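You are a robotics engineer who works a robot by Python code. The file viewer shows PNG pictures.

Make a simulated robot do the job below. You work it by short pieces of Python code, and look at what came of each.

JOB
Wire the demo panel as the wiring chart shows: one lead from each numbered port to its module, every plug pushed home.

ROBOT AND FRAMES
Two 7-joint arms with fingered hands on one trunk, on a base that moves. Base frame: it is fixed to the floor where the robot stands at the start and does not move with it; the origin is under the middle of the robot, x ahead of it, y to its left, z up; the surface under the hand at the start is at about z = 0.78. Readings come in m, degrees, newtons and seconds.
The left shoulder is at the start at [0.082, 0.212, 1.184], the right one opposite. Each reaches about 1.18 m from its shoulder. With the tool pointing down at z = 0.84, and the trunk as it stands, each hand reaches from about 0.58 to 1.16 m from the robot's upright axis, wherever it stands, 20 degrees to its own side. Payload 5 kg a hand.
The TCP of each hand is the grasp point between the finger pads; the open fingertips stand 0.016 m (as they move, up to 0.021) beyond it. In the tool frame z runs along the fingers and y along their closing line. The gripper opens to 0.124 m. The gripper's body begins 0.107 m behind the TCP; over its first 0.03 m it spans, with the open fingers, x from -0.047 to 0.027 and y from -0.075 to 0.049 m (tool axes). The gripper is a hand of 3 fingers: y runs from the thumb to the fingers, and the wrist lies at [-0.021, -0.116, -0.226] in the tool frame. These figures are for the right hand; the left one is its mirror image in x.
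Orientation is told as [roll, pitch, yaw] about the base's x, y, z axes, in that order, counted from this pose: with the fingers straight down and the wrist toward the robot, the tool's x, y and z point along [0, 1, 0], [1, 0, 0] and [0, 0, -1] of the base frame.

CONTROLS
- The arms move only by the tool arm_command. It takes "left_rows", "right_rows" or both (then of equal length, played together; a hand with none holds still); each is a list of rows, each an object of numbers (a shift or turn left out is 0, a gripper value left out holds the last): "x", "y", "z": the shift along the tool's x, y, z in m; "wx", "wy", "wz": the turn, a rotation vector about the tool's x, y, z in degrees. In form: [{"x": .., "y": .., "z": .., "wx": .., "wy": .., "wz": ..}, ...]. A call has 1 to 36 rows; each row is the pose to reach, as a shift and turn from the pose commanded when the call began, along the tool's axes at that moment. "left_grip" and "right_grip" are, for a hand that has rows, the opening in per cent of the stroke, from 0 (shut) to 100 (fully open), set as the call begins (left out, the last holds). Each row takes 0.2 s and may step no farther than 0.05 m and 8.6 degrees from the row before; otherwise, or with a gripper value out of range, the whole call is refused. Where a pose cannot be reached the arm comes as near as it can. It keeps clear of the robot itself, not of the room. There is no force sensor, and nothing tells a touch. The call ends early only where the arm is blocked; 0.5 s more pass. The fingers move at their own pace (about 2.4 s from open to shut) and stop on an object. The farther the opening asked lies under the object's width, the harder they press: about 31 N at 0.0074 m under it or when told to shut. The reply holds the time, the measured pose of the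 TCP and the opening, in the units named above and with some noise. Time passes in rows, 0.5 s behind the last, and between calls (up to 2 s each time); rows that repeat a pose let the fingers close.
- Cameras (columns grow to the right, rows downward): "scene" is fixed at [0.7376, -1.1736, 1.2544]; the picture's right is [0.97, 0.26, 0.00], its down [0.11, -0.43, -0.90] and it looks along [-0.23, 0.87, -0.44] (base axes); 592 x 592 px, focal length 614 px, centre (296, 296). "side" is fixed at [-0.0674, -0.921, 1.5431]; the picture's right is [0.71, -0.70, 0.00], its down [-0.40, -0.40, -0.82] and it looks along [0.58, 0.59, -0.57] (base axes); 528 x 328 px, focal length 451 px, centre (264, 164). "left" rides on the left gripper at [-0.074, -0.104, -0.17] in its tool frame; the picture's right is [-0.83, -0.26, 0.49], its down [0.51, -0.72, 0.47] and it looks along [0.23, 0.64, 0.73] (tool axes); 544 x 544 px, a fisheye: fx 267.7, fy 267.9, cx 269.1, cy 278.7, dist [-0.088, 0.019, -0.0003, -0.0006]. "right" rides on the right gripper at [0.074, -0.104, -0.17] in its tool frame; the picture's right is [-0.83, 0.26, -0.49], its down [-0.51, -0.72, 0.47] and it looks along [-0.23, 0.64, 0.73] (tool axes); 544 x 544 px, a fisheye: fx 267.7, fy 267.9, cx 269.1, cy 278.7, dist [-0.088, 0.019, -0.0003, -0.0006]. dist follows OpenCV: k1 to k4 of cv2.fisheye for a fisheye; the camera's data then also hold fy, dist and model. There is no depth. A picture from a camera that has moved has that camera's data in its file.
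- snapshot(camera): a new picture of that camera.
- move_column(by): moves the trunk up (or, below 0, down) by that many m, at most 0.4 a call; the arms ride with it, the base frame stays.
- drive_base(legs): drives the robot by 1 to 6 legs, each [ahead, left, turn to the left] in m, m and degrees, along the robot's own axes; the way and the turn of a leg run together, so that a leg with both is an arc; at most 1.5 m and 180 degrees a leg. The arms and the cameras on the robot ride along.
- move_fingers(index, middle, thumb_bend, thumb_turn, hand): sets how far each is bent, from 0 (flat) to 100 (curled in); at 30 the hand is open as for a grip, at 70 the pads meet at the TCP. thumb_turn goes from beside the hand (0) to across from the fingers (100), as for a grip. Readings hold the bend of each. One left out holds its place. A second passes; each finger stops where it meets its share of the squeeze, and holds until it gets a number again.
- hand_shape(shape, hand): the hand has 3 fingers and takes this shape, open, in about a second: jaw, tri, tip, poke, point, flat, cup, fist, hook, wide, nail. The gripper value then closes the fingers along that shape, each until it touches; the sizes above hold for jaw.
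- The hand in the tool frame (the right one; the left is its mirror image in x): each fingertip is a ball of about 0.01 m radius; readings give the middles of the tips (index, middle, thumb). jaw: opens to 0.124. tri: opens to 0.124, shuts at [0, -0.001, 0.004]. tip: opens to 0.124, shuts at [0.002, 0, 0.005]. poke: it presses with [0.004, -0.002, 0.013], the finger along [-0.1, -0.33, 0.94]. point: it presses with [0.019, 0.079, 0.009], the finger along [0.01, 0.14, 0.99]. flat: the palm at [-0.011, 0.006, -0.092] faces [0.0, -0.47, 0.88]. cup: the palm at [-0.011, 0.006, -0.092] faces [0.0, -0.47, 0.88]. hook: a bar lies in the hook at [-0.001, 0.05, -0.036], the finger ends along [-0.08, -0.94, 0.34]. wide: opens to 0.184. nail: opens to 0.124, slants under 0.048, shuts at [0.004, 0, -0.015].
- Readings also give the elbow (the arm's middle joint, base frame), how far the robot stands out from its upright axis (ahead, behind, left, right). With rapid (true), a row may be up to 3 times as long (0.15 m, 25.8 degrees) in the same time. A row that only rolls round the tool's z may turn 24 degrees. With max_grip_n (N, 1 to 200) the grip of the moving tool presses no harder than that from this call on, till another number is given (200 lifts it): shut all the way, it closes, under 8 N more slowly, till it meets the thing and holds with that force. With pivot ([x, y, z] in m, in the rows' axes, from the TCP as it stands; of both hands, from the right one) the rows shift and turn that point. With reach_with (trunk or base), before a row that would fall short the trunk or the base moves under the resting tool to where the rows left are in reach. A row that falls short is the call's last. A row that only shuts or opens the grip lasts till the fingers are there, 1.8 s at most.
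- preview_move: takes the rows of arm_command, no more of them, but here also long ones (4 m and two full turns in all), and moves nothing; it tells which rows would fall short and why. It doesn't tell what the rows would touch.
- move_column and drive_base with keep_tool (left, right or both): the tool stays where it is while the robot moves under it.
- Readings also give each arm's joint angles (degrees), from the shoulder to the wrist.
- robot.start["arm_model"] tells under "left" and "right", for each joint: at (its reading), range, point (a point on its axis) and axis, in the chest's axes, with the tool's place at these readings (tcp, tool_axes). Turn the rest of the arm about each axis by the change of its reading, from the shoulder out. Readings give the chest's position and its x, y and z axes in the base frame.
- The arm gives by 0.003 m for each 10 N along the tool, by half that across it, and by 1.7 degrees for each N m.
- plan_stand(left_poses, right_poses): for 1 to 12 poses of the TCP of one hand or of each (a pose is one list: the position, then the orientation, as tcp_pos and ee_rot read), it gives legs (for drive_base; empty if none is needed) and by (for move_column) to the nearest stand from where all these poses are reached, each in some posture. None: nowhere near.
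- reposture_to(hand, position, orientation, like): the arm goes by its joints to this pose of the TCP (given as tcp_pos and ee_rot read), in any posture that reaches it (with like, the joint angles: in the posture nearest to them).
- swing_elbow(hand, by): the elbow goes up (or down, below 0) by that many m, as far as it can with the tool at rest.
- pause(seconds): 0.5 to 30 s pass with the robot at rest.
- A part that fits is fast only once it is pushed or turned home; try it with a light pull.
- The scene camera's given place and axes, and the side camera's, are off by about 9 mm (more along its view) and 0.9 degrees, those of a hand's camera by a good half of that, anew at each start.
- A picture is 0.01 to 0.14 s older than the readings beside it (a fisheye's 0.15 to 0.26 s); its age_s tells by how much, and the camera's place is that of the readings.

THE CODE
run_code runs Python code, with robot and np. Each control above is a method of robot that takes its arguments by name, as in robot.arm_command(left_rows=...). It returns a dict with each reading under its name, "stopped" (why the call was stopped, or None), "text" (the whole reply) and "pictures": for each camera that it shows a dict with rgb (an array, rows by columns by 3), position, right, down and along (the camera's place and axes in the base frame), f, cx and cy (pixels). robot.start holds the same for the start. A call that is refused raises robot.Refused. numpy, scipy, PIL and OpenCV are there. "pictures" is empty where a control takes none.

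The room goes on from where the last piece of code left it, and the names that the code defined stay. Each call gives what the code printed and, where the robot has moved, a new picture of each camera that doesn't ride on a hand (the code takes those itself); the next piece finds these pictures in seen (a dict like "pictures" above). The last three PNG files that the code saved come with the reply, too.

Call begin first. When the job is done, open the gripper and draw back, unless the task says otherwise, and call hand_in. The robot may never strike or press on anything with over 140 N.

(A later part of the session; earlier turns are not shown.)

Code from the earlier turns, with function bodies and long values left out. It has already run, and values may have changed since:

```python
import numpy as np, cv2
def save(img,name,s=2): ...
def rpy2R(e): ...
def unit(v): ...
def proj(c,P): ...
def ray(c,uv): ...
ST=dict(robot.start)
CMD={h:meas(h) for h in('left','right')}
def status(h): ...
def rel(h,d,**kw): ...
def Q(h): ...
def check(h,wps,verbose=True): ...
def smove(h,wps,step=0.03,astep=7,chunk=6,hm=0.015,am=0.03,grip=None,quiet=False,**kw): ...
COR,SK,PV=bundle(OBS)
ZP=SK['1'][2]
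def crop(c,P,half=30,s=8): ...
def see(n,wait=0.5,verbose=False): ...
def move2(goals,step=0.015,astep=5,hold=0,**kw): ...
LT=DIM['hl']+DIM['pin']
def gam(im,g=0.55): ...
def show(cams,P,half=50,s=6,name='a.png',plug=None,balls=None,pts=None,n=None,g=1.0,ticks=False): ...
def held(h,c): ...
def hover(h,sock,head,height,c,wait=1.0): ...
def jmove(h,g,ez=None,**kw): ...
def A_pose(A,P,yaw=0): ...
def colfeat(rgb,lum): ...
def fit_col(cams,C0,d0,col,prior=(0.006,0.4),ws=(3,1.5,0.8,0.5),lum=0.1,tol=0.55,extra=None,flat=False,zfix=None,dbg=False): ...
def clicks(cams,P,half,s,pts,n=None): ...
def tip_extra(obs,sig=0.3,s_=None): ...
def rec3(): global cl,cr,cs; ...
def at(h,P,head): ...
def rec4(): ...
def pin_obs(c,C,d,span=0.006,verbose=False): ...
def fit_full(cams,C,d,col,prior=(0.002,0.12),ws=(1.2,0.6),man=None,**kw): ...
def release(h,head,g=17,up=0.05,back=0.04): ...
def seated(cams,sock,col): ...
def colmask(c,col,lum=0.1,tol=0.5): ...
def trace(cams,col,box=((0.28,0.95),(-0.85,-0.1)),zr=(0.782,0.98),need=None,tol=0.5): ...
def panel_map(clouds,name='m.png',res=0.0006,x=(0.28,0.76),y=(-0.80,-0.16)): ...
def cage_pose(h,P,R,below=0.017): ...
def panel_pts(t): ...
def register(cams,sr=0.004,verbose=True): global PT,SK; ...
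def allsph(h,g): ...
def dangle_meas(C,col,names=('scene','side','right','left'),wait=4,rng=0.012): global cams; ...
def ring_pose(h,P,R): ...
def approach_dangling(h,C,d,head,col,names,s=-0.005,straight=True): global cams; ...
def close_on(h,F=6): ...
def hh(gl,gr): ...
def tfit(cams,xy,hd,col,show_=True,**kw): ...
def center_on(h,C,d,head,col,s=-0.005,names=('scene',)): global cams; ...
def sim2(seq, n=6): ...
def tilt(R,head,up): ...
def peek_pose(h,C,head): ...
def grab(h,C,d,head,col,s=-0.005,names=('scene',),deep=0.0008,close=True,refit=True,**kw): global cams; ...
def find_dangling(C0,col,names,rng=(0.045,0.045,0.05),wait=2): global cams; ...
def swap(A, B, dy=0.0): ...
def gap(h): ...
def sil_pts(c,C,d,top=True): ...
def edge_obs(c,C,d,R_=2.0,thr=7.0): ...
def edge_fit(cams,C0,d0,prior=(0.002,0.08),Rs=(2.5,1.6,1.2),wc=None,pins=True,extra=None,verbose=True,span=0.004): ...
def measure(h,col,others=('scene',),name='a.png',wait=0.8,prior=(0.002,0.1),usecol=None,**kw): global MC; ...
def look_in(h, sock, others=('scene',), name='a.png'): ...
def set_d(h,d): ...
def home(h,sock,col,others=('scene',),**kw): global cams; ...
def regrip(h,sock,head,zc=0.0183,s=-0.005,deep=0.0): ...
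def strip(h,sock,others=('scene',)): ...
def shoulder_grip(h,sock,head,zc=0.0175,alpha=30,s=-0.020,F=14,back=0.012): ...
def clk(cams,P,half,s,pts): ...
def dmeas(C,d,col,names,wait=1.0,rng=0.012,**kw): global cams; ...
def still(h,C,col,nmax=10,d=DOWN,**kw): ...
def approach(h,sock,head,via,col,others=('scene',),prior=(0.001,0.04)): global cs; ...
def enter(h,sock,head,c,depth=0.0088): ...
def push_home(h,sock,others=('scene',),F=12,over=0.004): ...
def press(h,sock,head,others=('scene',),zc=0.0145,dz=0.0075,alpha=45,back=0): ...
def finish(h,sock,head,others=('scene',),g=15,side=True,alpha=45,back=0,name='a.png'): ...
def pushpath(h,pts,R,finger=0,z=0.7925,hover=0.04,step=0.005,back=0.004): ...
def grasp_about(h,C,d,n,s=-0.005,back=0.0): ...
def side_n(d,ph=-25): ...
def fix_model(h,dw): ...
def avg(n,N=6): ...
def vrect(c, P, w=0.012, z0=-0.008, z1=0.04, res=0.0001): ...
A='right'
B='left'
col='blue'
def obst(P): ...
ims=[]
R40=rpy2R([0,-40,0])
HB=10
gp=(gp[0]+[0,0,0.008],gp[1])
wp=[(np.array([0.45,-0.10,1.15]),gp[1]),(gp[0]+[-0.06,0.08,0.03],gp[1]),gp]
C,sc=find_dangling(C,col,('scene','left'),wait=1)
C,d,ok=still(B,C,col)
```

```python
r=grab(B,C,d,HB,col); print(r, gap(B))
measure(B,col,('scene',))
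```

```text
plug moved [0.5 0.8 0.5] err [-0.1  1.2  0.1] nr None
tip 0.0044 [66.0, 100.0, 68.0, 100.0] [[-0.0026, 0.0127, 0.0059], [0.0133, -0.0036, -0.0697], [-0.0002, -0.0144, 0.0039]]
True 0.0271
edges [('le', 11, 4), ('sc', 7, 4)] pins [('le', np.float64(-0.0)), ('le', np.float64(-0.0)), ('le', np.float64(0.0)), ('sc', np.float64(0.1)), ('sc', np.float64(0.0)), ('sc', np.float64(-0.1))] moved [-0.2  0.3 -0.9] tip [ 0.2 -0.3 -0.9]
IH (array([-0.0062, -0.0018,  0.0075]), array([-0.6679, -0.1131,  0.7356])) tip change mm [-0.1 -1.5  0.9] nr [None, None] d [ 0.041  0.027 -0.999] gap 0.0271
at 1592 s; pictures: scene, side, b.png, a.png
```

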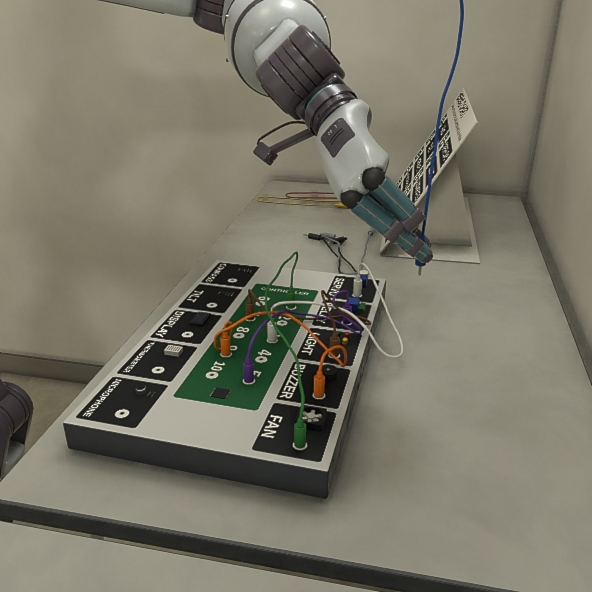

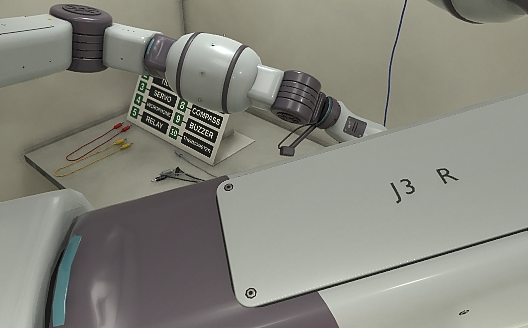

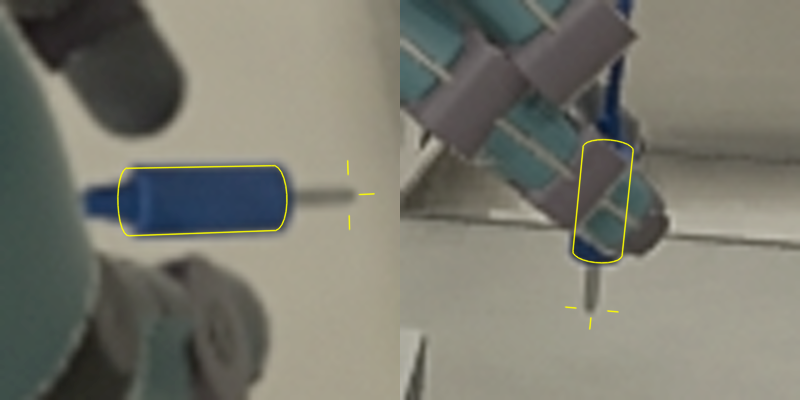

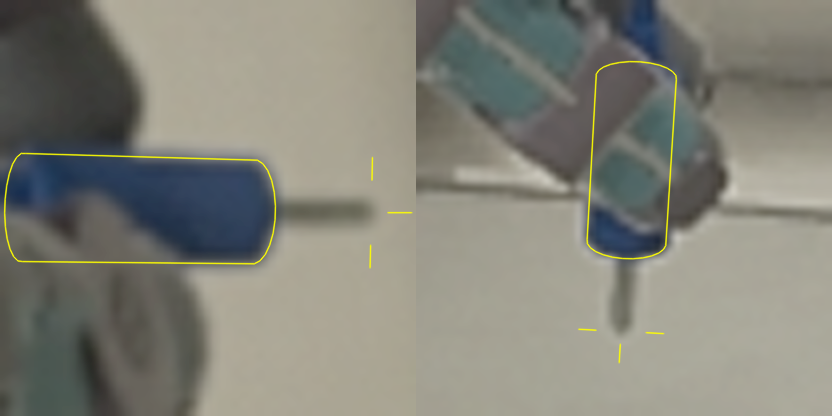

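```python
r=swap(A,B); print(r, gap(B)); status(A); status(B)
C,sc=find_dangling(np.array([0.66,-0.53,1.0]),col,('scene','side','left','right'))
print(C,sc)
```

```text
nail 0.0052 [75.0, 100.0, 50.0, 100.0] [[0.0059, 0.0115, -0.0155], [-0.0127, -0.0036, -0.0688], [0.0029, -0.0144, -0.0158]]
tip 0.0042 [66.0, 100.0, 69.0, 100.0] [[-0.0026, 0.0127, 0.0059], [0.0125, -0.0029, -0.0711], [-0.0002, -0.0144, 0.0039]]
True 0.0271
right p [ 0.6367 -0.6359  1.0642] rpy [-0.5, -19.9, 5.1] w 0.0272 q [104.8, 50.2, -96.5, 109.6, 29.6, -56.6, 76.0] elb [0.2009, -1.0318, 1.2976]
left p [ 0.661  -0.504   1.3684] rpy [54.3, -6.8, -79.3] w 0.0042 q [123.7, 35.4, -88.5, 101.4, 59.1, -44.5, -11.1] elb [0.2708, -0.0168, 1.4355]
found [ 0.684 -0.518  0.986] 0.78
[ 0.684 -0.518  0.986] 0.7826898617844206
at 1610 s; pictures: scene, side
```

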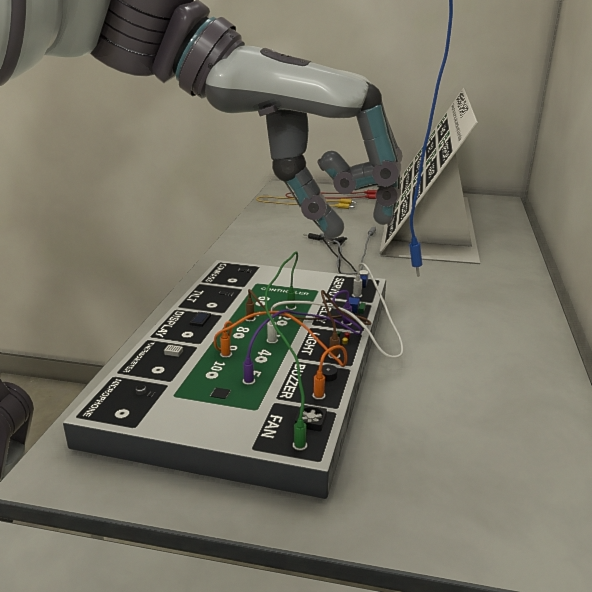

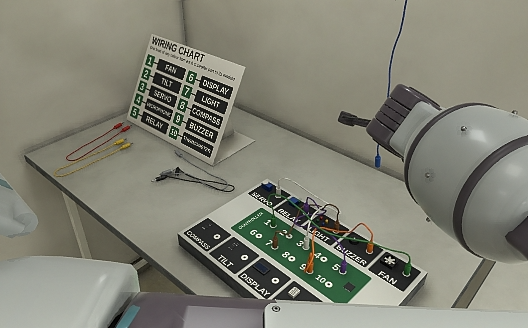

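```python
HA=-10
gp=peek_pose(A,C,HA); gp=(gp[0]+[0,0,0.008],gp[1])
wp=[(gp[0]+[-0.03,-0.05,0.015],gp[1]),gp]
print(check(A,wp,verbose=False))
ok=smove(A,wp,step=0.025,quiet=True); print(ok)
C,sc=find_dangling(C,col,('scene','right'),wait=1); 
C,d,ok=still(A,C,col); print(C,d,ok)
if ok:
    r=grab(A,C,d,HA,col); print(r, gap(A))
    measure(A,col,('scene',))
```

```text
{'hand': (0.21, 'panel'), 'arm': (0.16, 'mini'), 'aa': 0.175, 'ok': True, 'q': array([ 118.,   39., -117.,  106.,   26.,  -26.,   24.])}
True
found [ 0.684 -0.518  0.984] 0.84
C [ 0.6835 -0.5195  0.9853] d [ 0.19  0.   -0.98] nr [2, None]
C [ 0.6835 -0.5195  0.9853] d [ 0.19  0.   -0.98] nr [2, None]
C [ 0.6835 -0.5195  0.9853] d [ 0.19  0.01 -0.98] nr [2, None]
[ 0.6835 -0.5195  0.9853] [ 0.1872  0.0052 -0.9823] True
plug moved [0.2 0.3 1.5] err [ 0.9 -1.  -0.8] nr None
plug moved [-0.1  0.7  0.8] err [ 0.   0.6 -0.9] nr None
tip 0.0105 [67.0, 100.0, 66.0, 100.0] [[0.0026, 0.0136, 0.005], [-0.013, -0.0037, -0.0698], [0.0006, -0.0156, 0.0028]]
True 0.029199999999999997
edges [('ri', 14, 4), ('sc', 5, 3)] pins [('ri', np.float64(0.0)), ('ri', np.float64(0.0)), ('ri', np.float64(-0.1)), ('sc', np.float64(-0.0)), ('sc', np.float64(-0.1)), ('sc', np.float64(0.3))] moved [ 0.9  0.7 -1.2] tip [ 1.9  0.6 -1. ]
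IH (array([ 0.0074, -0.0009,  0.0066]), array([ 0.6503, -0.1621,  0.7422])) tip change mm [ 0.8 -1.8 -1.1] nr [None, None] d [ 0.192 -0.085 -0.978] gap 0.0292
at 1626 s; pictures: scene, side, b.png, a.png
```

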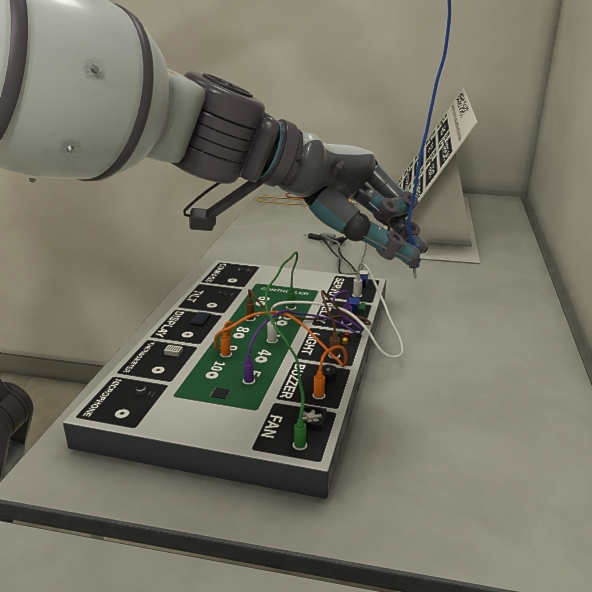

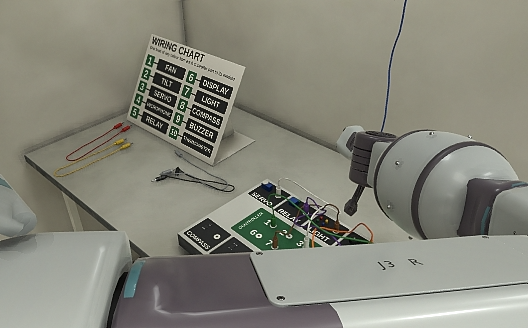

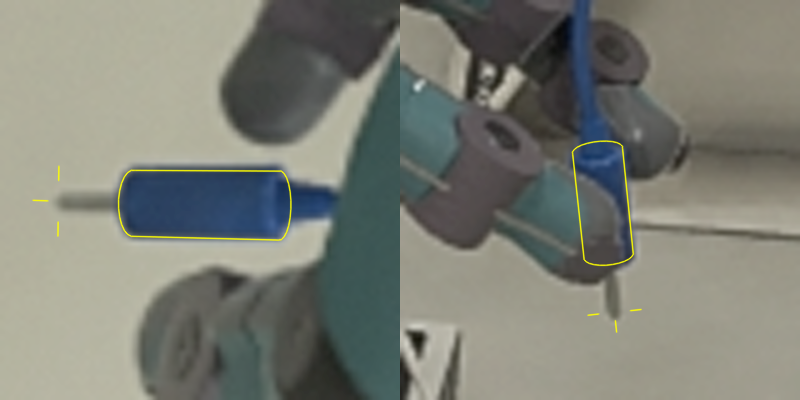

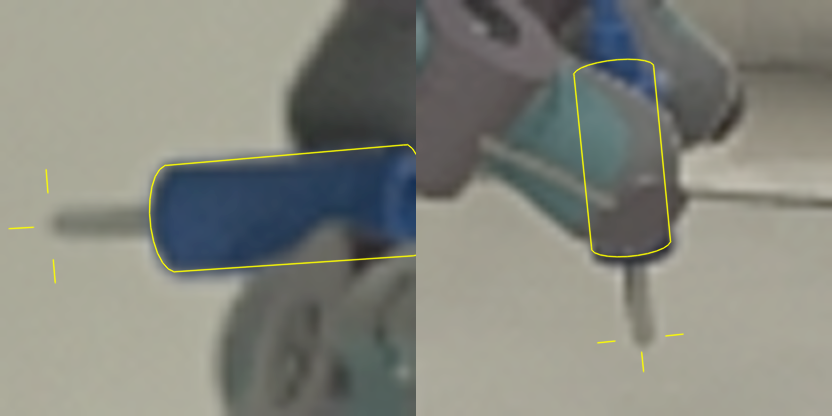

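```python
seq=[{'left':at('left',[0.58,-0.37,1.17],10),'right':at('right',[0.60,-0.60,1.0],-10)},
     {'left':at('left',[0.44,-0.37,0.96],10),'right':at('right',[0.48,-0.64,1.00],-10)}]
o=sim2(seq)
if all(x['ok'] and x['aa']>0.04 for x in o):
    for G in seq:
        if not move2(G,step=0.018): break
print(gap('left'),gap('right'))
cl=see('left',1.0); cr=see('right',0); cs_=see('scene',0); cd=see('side',0)
show([cl,cr,cs_,cd],SK['2']+[0,0,0.02],half=60,s=5,n=2,pts=[SK['2'],SK['2']+[0,0,0.02],SK['2']+[0,0,0.04]])
save(cl['rgb'],'b.png',2)
```

```text
{'aa': 0.147, 'env': (0.164, 'panel'), 'ok': True, 'jm': 25, 'dmax': 0.345, 'qL': array([115.,  54., -93., 116.,  64., -39., -14.]), 'qR': array([ 121.,   50., -122.,  110.,   24.,  -16.,   25.])}
{'aa': 0.111, 'env': (0.165, 'panel'), 'ok': True, 'jm': 12, 'dmax': 0.276, 'qL': array([ 90.,  61., -94., 132.,  21., -39.,  10.]), 'qR': array([ 121.,   64., -124.,  127.,   20.,  -22.,   23.])}
0.0276 0.029199999999999997
at 1635 s; pictures: scene, side, a.png, b.png
```

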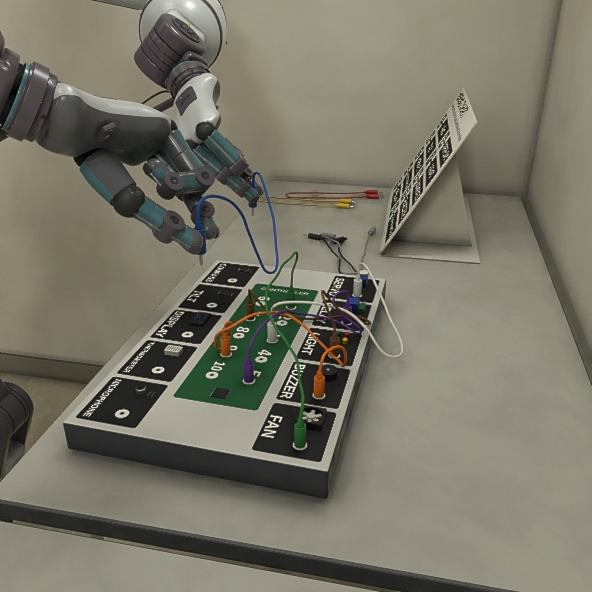

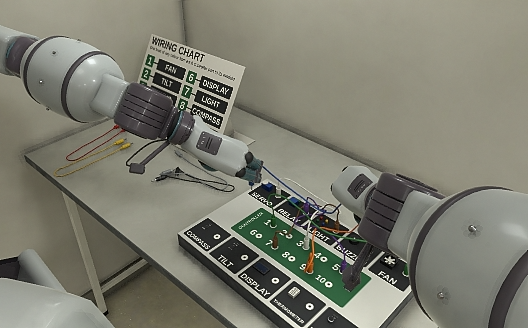

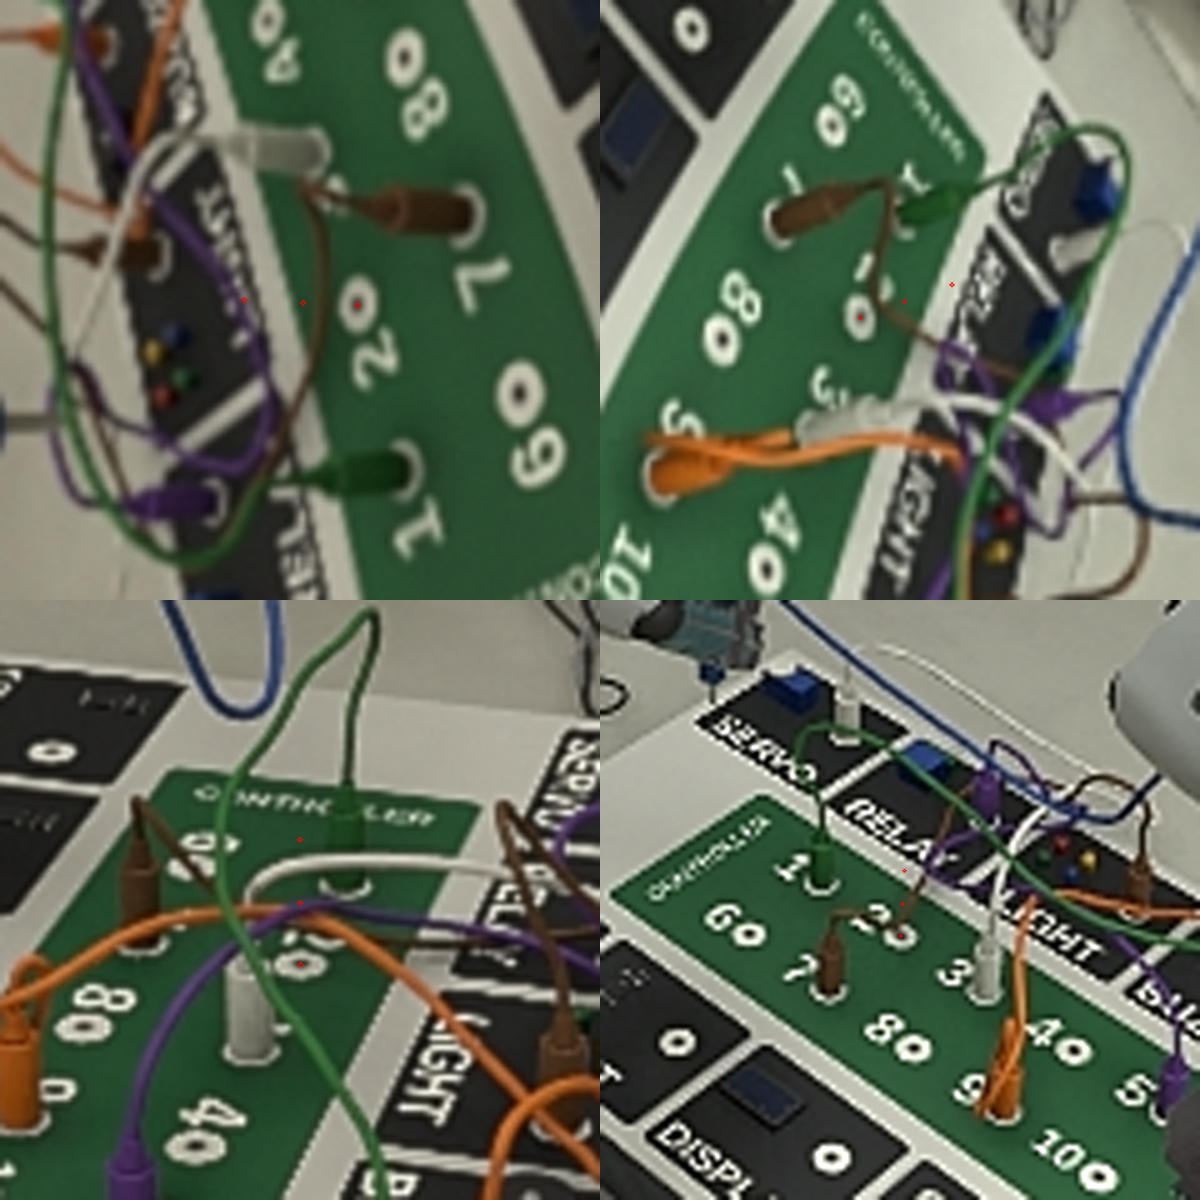

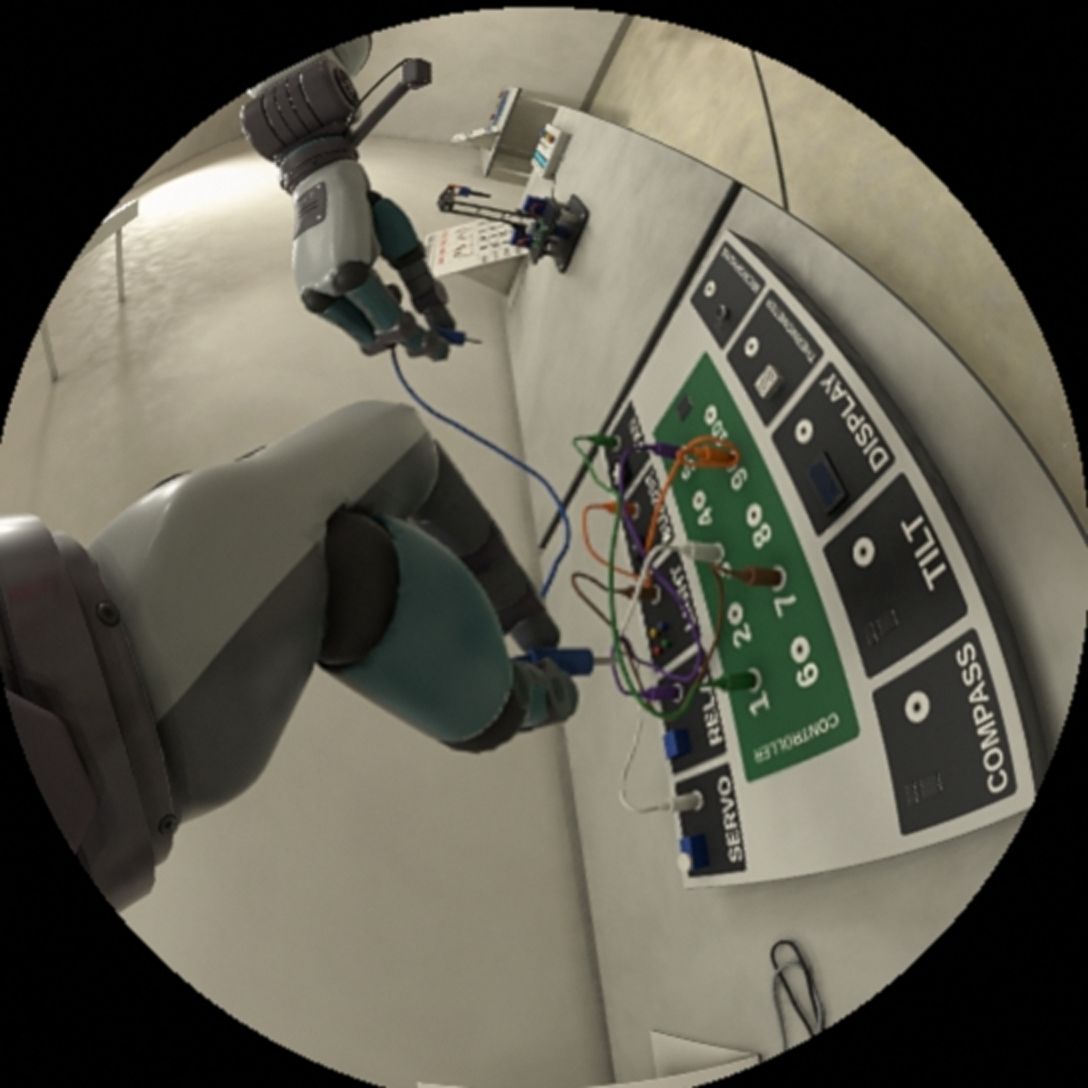

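```python
cams=[cl,cr,cs_,cd]
box=((0.43,0.62),(-0.50,-0.36))
for cn in ('brown','green'):
    try:
        pts=trace(cams,cn,box=box,zr=(0.825,0.96))
        pts=np.array(pts[0] if isinstance(pts,tuple) else pts)
        print(cn,pts.shape)
        if cn=='brown':
            for x in np.arange(0.455,0.58,0.01):
                m=(abs(pts[:,0]-x)<0.003)&(pts[:,2]<0.885)
                if m.any(): print(round(x,3),np.median(pts[m],0).round(3),pts[m].std(0).round(3),m.sum())
        globals()['pts_'+cn]=pts
    except Exception as e: print(cn,e)
```

```text
brown (859, 3)
0.455 [ 0.456 -0.431  0.837] [0.002 0.002 0.009] 188
0.495 [ 0.497 -0.499  0.874] [0.001 0.    0.001] 13
0.505 [ 0.507 -0.495  0.873] [0.001 0.002 0.002] 34
0.515 [ 0.513 -0.492  0.874] [0.002 0.002 0.002] 16
0.525 [ 0.524 -0.488  0.87 ] [0.001 0.001 0.001] 9
0.555 [ 0.557 -0.492  0.852] [0.001 0.002 0.002] 10
0.565 [ 0.564 -0.49   0.847] [0.002 0.004 0.003] 23
0.575 [ 0.575 -0.496  0.84 ] [0.001 0.003 0.002] 16
green (1320, 3)
at 1635 s; pictures: none, as the robot has not moved
```

```python
def crop_uv(c,P,half,s,xy):
    im,ff,inv=crop(c,P,half,s)
    return inv(np.array(xy,float)) if callable(inv) else None
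im,ff,inv=crop(cl,SK['2']+[0,0,0.02],60,5); print(type(inv), inv if not callable(inv) else '')
def curve3d(c1,l1,c2,l2,P,half,s):
    def uv(c,l):
        im,ff,_=crop(c,P,half,s); o=ff(np.array([[0.,0.]]))[0]; return (np.array(l,float)-o)/s
    u1=uv(c1,l1); u2=uv(c2,l2)
    t=np.linspace(0,len(u2)-1,200); u2=np.c_[np.interp(t,range(len(u2)),u2[:,0]),np.interp(t,range(len(u2)),u2[:,1])]
    out=[]
    for a in u1:
        r1=unit(np.ravel(ray(c1,a))); o1=np.array(c1['position']); best=None
        for b in u2:
            r2=unit(np.ravel(ray(c2,b))); o2=np.array(c2['position'])
            tt=np.linalg.lstsq(np.c_[r1,-r2],o2-o1,rcond=None)[0]; e=np.linalg.norm(o1+r1*tt[0]-o2-r2*tt[1])
            if best is None or e<best[0]: best=(e,(o1+r1*tt[0]+o2+r2*tt[1])/2)
        out.append(np.r_[best[1],best[0]])
    return np.array(out)
l1=[(303,186),(318,215),(324,255),(322,305),(316,350),(300,400),(280,445)]
l2=[(888-600,185),(886-600,215),(879-600,255),(877-600,290),(893-600,315),(930-600,342),(975-600,362),(1015-600,375)]
print(curve3d(cl,l1,cr,l2,SK['2']+[0,0,0.02],60,5).round(4))
l3=[(833-600,915-600),(860-600,912-600),(885-600,922-600),(900-600,920-600),(912-600,895-600),(930-600,855-600),(950-600,812-600),(968-600,790-600)]
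print(curve3d(cl,l1,cd,l3,SK['2']+[0,0,0.02],60,5).round(4))
```

```text
<class 'function'> 
[[ 0.4656 -0.443   0.8653  0.    ]
 [ 0.4662 -0.4354  0.8626  0.    ]
 [ 0.4866 -0.4365  0.8451  0.    ]
 [ 0.5028 -0.4303  0.8357  0.0001]
 [ 0.5161 -0.4232  0.8301  0.0001]
 [ 0.5328 -0.4151  0.826   0.0002]
 [ 0.5483 -0.4071  0.8246  0.0001]]
[[ 0.4597 -0.4389  0.8708  0.    ]
 [ 0.464  -0.434   0.8645  0.0001]
 [ 0.4855 -0.4358  0.8462  0.0001]
 [ 0.5029 -0.4304  0.8357  0.0002]
 [ 0.5157 -0.4229  0.8306  0.0001]
 [ 0.5315 -0.4144  0.8273  0.0004]
 [ 0.547  -0.4066  0.8258  0.0003]]
at 1635 s; pictures: none, as the robot has not moved
```

```python
h='left'; sock='2'; HEAD=10; others=('scene','right')
measure(h,col,others,name='b.png')
via=[[0.465,-0.43,0.93],[0.475,-0.443,0.88],[0.499,-0.443,0.852]]
wp=[at(h,P,HEAD) for P in via]
print(check(h,wp,verbose=False))
ok=smove(h,wp,step=0.01,hm=0.003,quiet=True); print(ok)
cl=see('left',0.6); cr=see('right',0); cs_=see('scene',0); cd=see('side',0)
C,d=held(h,cl); print(C+d*LT)
show([cl,cr,cs_,cd],SK['2']+[0,0,0.02],half=45,s=6,n=2,pts=[SK['2']],plug=(C,d))
```

```text
edges [('le', 11, 4), ('sc', 9, 5), ('ri', 9, 4)] pins [('le', np.float64(0.0)), ('le', np.float64(-0.0)), ('le', np.float64(0.1)), ('sc', np.float64(-0.0)), ('sc', np.float64(0.0)), ('sc', np.float64(0.0))] moved [ 0.2 -0.1 -1.1] tip [ 0.3 -0.8 -1. ]
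IH (array([-0.0061, -0.0014,  0.0089]), array([-0.6853, -0.0664,  0.7252])) tip change mm [-0.4  1.7  1.1] nr [9, None, 10] d [-0.009 -0.053 -0.999] gap 0.0276
{'hand': (0.057, 'panel'), 'arm': (0.16, 'panel'), 'aa': 0.081, 'ok': True, 'q': array([ 82.,  46., -95., 117.,  11., -40.,  13.])}
True
[ 0.499  -0.4428  0.8504]
at 1641 s; pictures: scene, side, b.png, a.png
```

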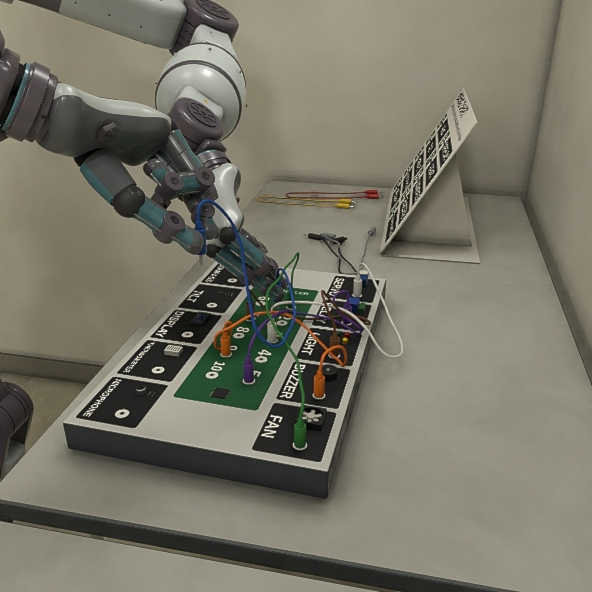

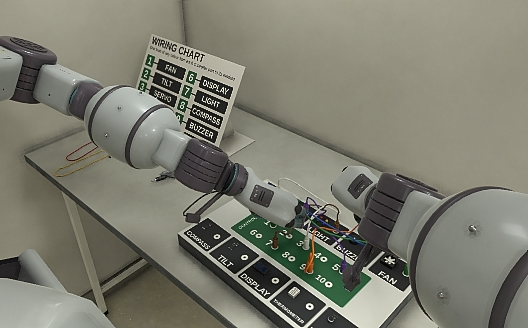

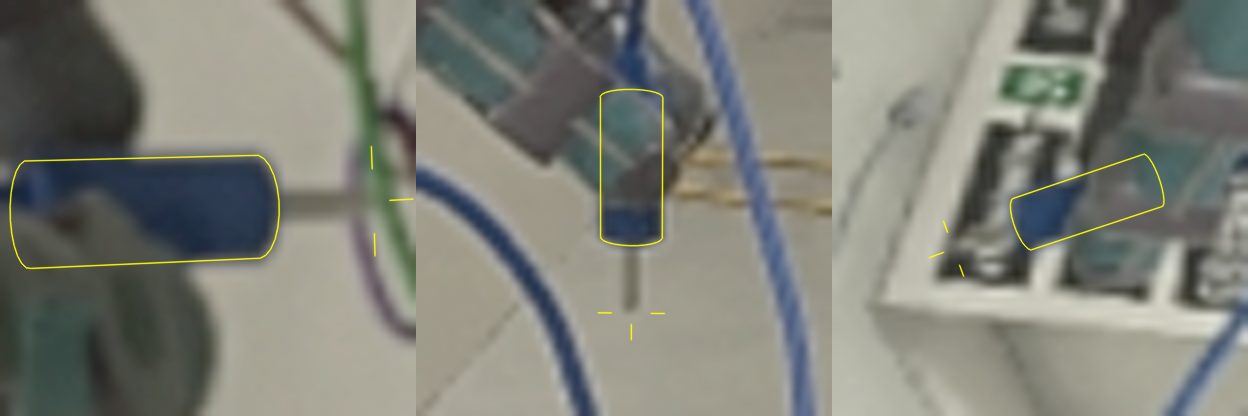

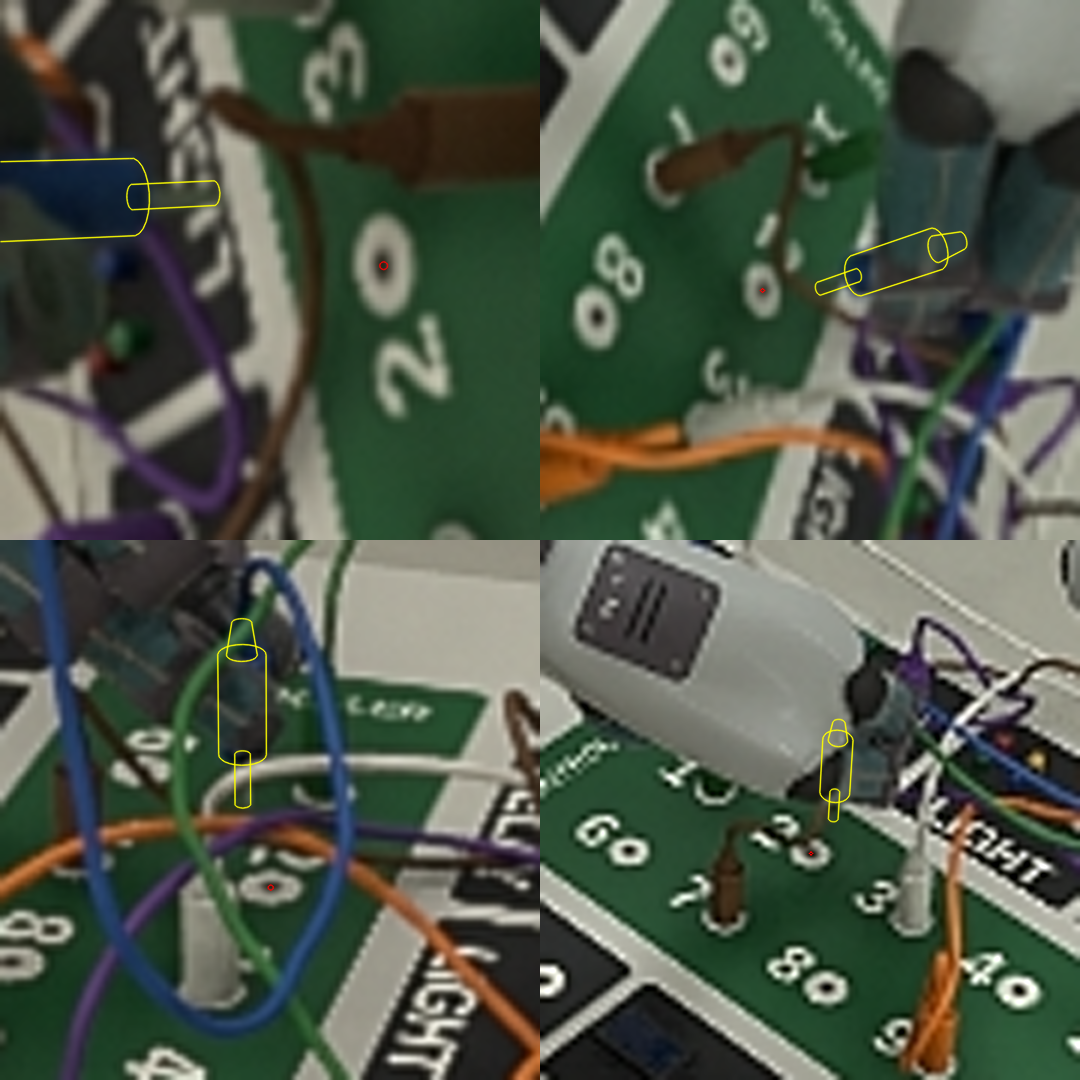

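```python
via=[[0.500,-0.443,ZP+0.0045],[0.490,-0.420,ZP+0.006],[0.482,-0.400,ZP+0.009]]
ok=smove(h,[at(h,P,HEAD) for P in via],step=0.005,hm=0.002,quiet=True); print(ok)
def quad(P,half=45,s=5):
    global cl,cr,cs_,cd
    cl=see('left',0.6); cr=see('right',0); cs_=see('scene',0); cd=see('side',0)
    ims=[]
    for k in (cl,cr,cs_,cd):
        im,ff,_=crop(k,P+[0,0,0.015],half,s); im=gam(im,0.7); cv2.circle(im,tuple(np.round(ff(proj(k,P))[0]).astype(int)),2,(255,0,0),-1); ims.append(im)
    return np.hstack(ims)
i0=quad(SK['2'])
via=[[0.490,-0.420,ZP+0.006],[0.502,-0.4305,ZP+0.005]]
ok=smove(h,[at(h,P,HEAD) for P in via],step=0.005,hm=0.002,quiet=True); print(ok)
i1=quad(SK['2']); save(np.vstack([i0,i1]),'a.png',1); print(gap(h))
```

```text
True
True
0.027200000000000002
at 1648 s; pictures: scene, side, a.png
```

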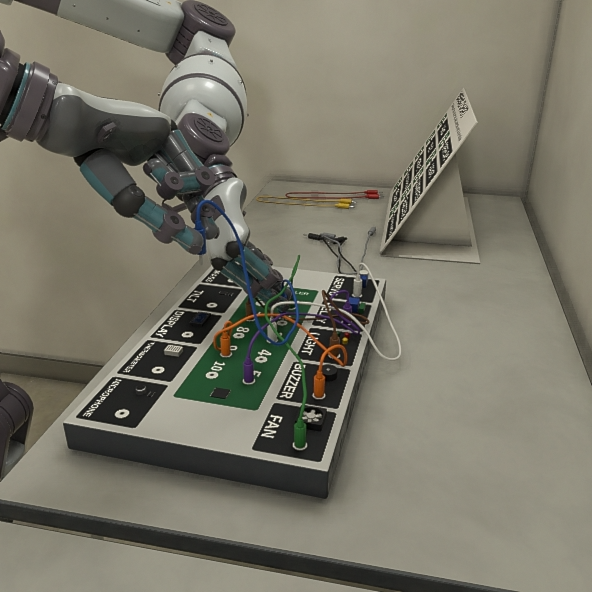

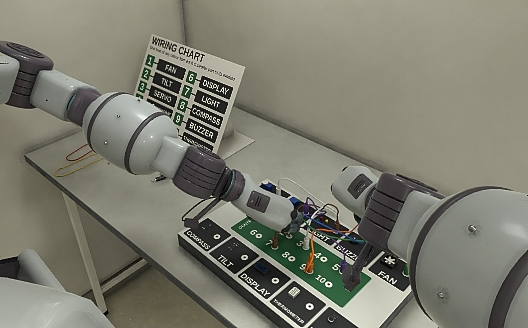

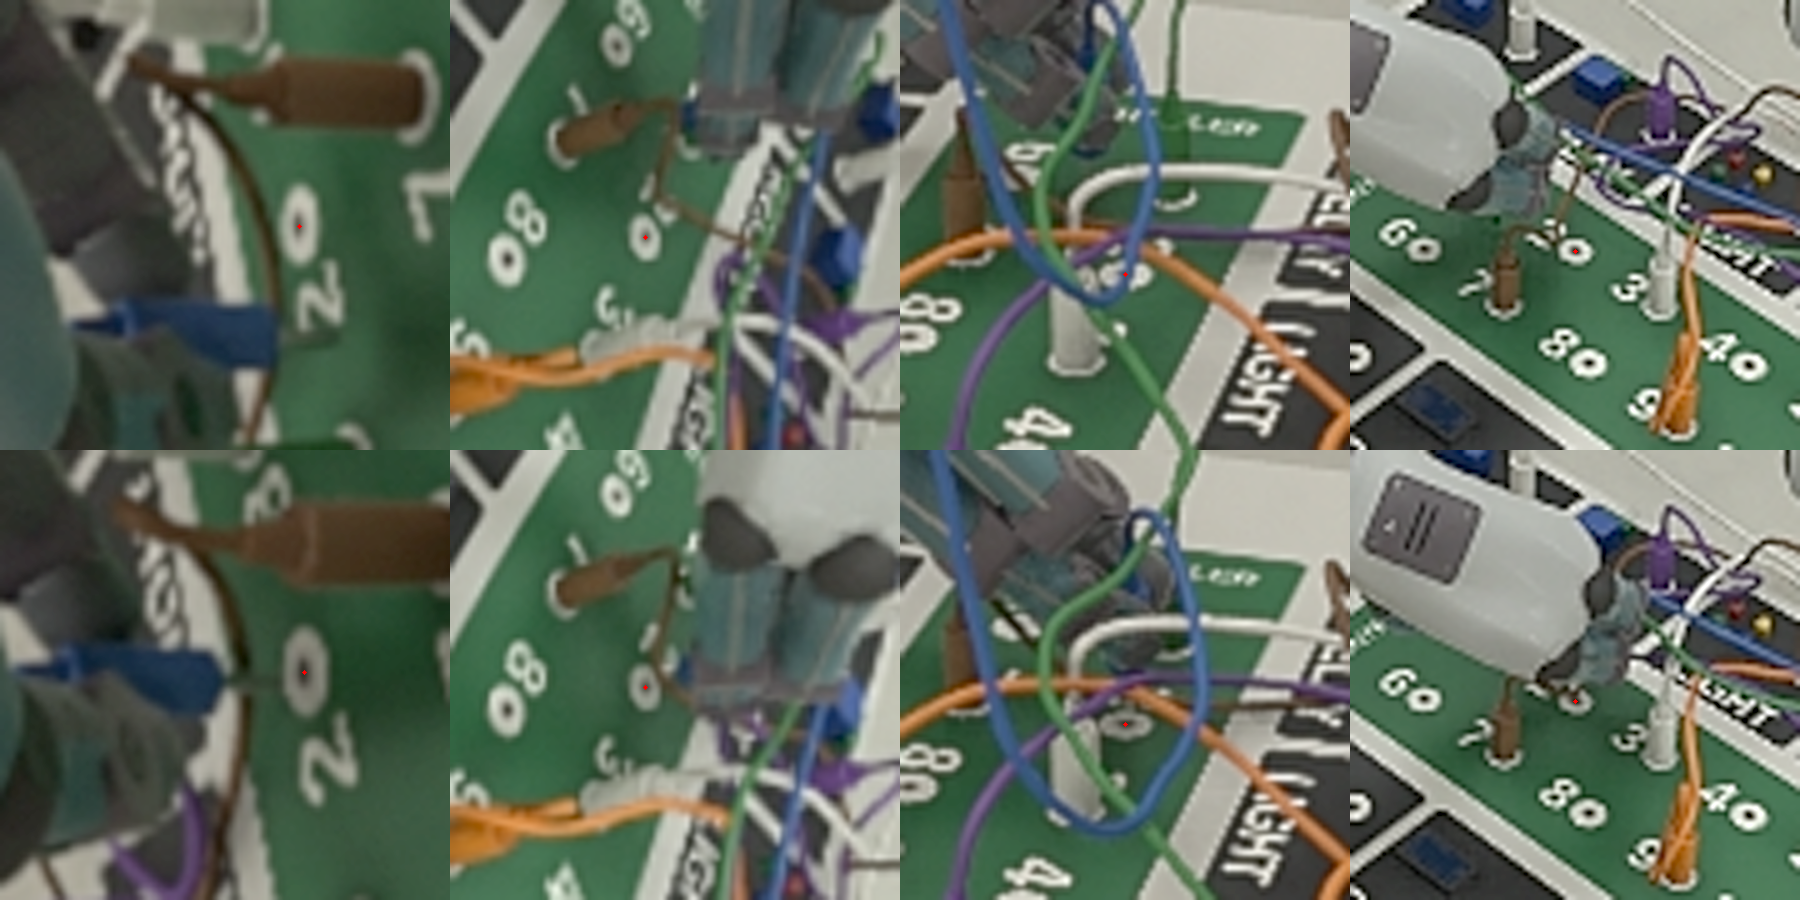

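```python
cl=avg('left',4); cr=avg('right',4); cd=avg('side',4)
C,d=held(h,cl)
show([cl,cr,cd],SK['2']+[0,0,0.012],half=30,s=9,n=3,pts=[SK['2']],g=0.6)
print(C+d*LT-SK['2'])
```

```text
[0.0004 0.0002 0.0041]
at 1648 s; pictures: a.png
```

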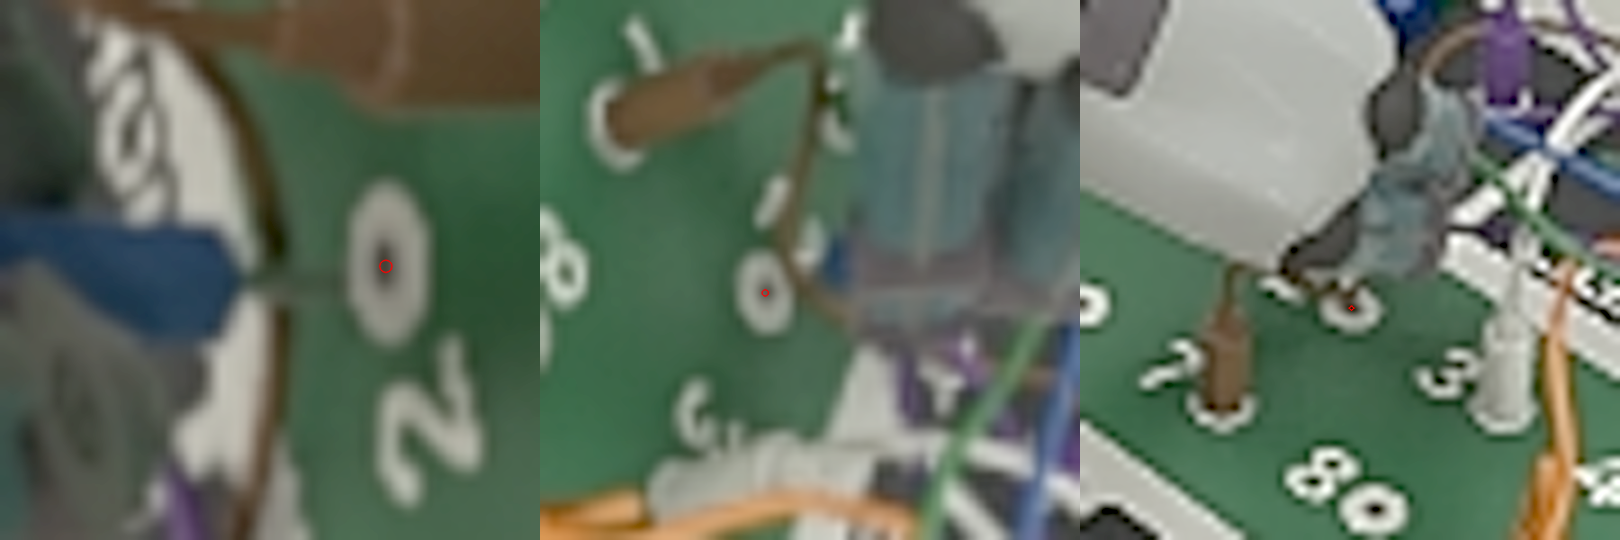

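```python
cl=hover(h,'2',HEAD,0.003,cl,wait=0.6); C,d=held(h,cl); print((C+d*LT-SK['2'])*1000)
for dv in ([0.012,-0.009,-0.0003],[0.018,-0.012,0.0]):
    rel(h,dv,step=0.004,quiet=True)
i0=quad(SK['2'])
for dv in ([-0.018,0.012,0.001],[-0.012,0.009,0.001]):
    rel(h,dv,step=0.004,quiet=True)
i1=quad(SK['2']); save(np.vstack([i0,i1]),'a.png',1); print(gap(h))
```

```text
tip-sock [-0.9  0.5  3. ] d [-0.002  0.005 -1.   ] w 0.005 nr 9
[-0.8748  0.5282  3.0351]
0.027200000000000002
at 1656 s; pictures: scene, side, a.png
```

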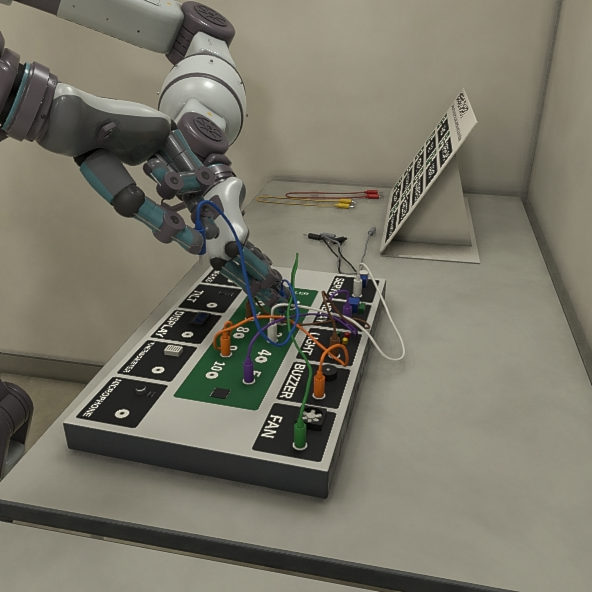

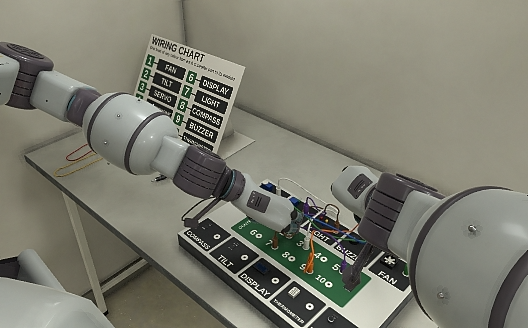

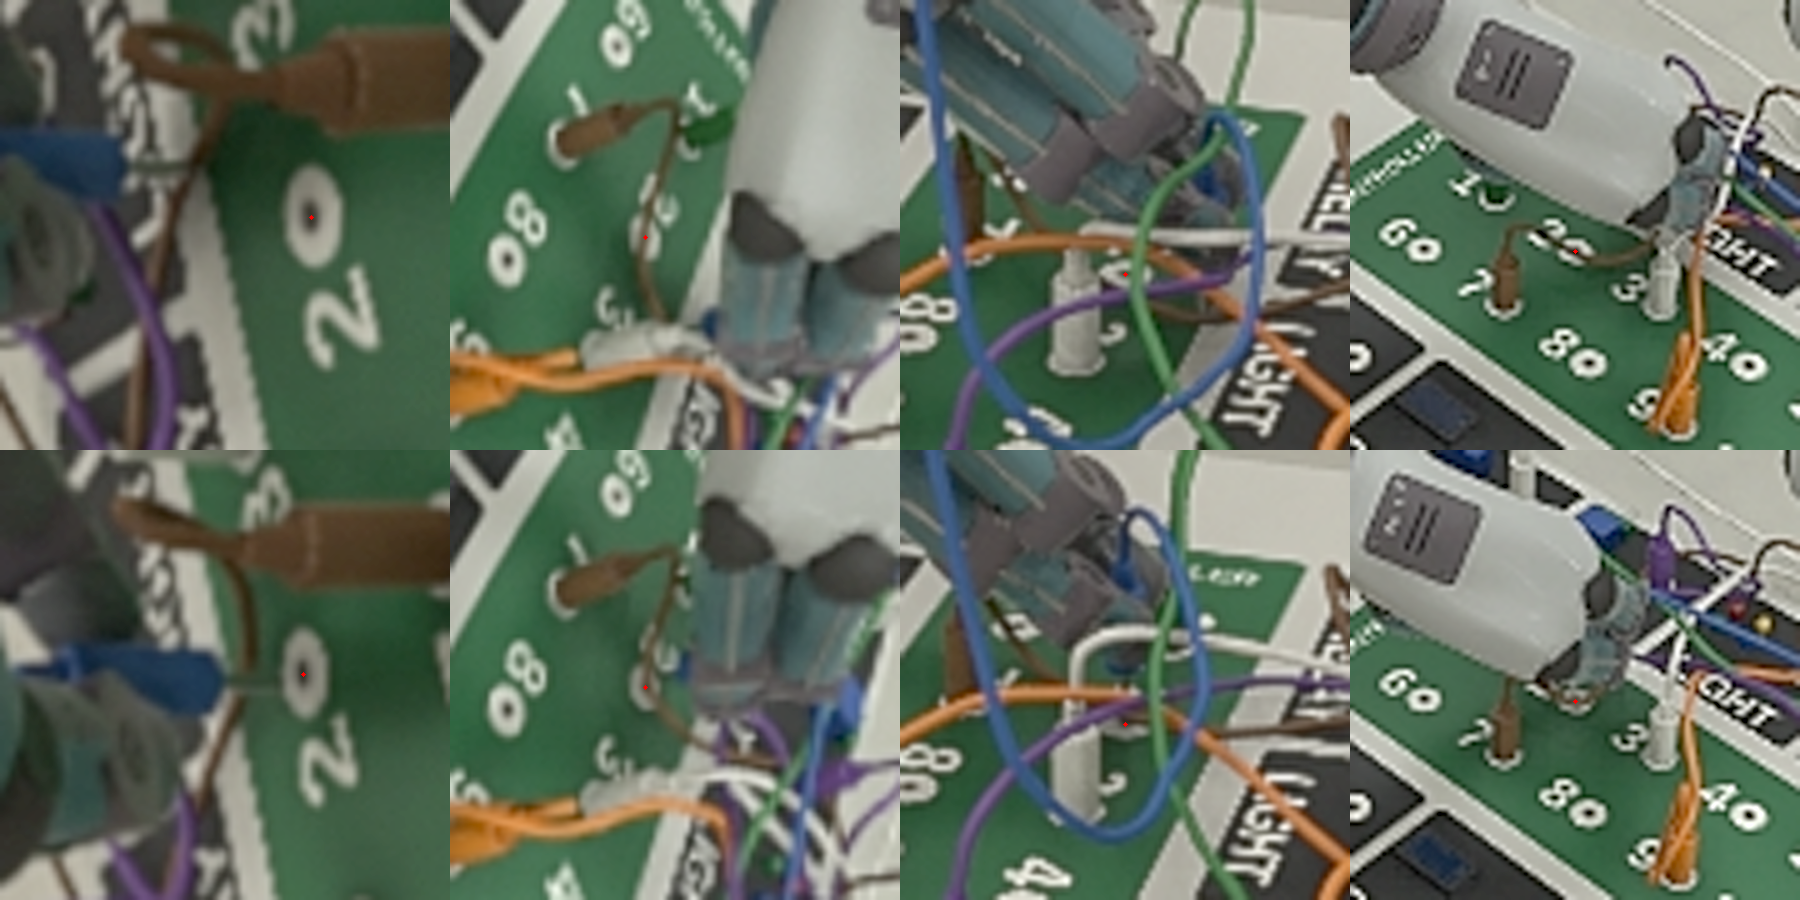

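```python
cl=avg('left',4); cr=avg('right',4); cd=avg('side',4)
show([cl,cr,cd],SK['2']+[0,0,0.012],half=30,s=9,n=3,pts=[SK['2']],g=0.6)
```

```text
at 1656 s; pictures: a.png
```

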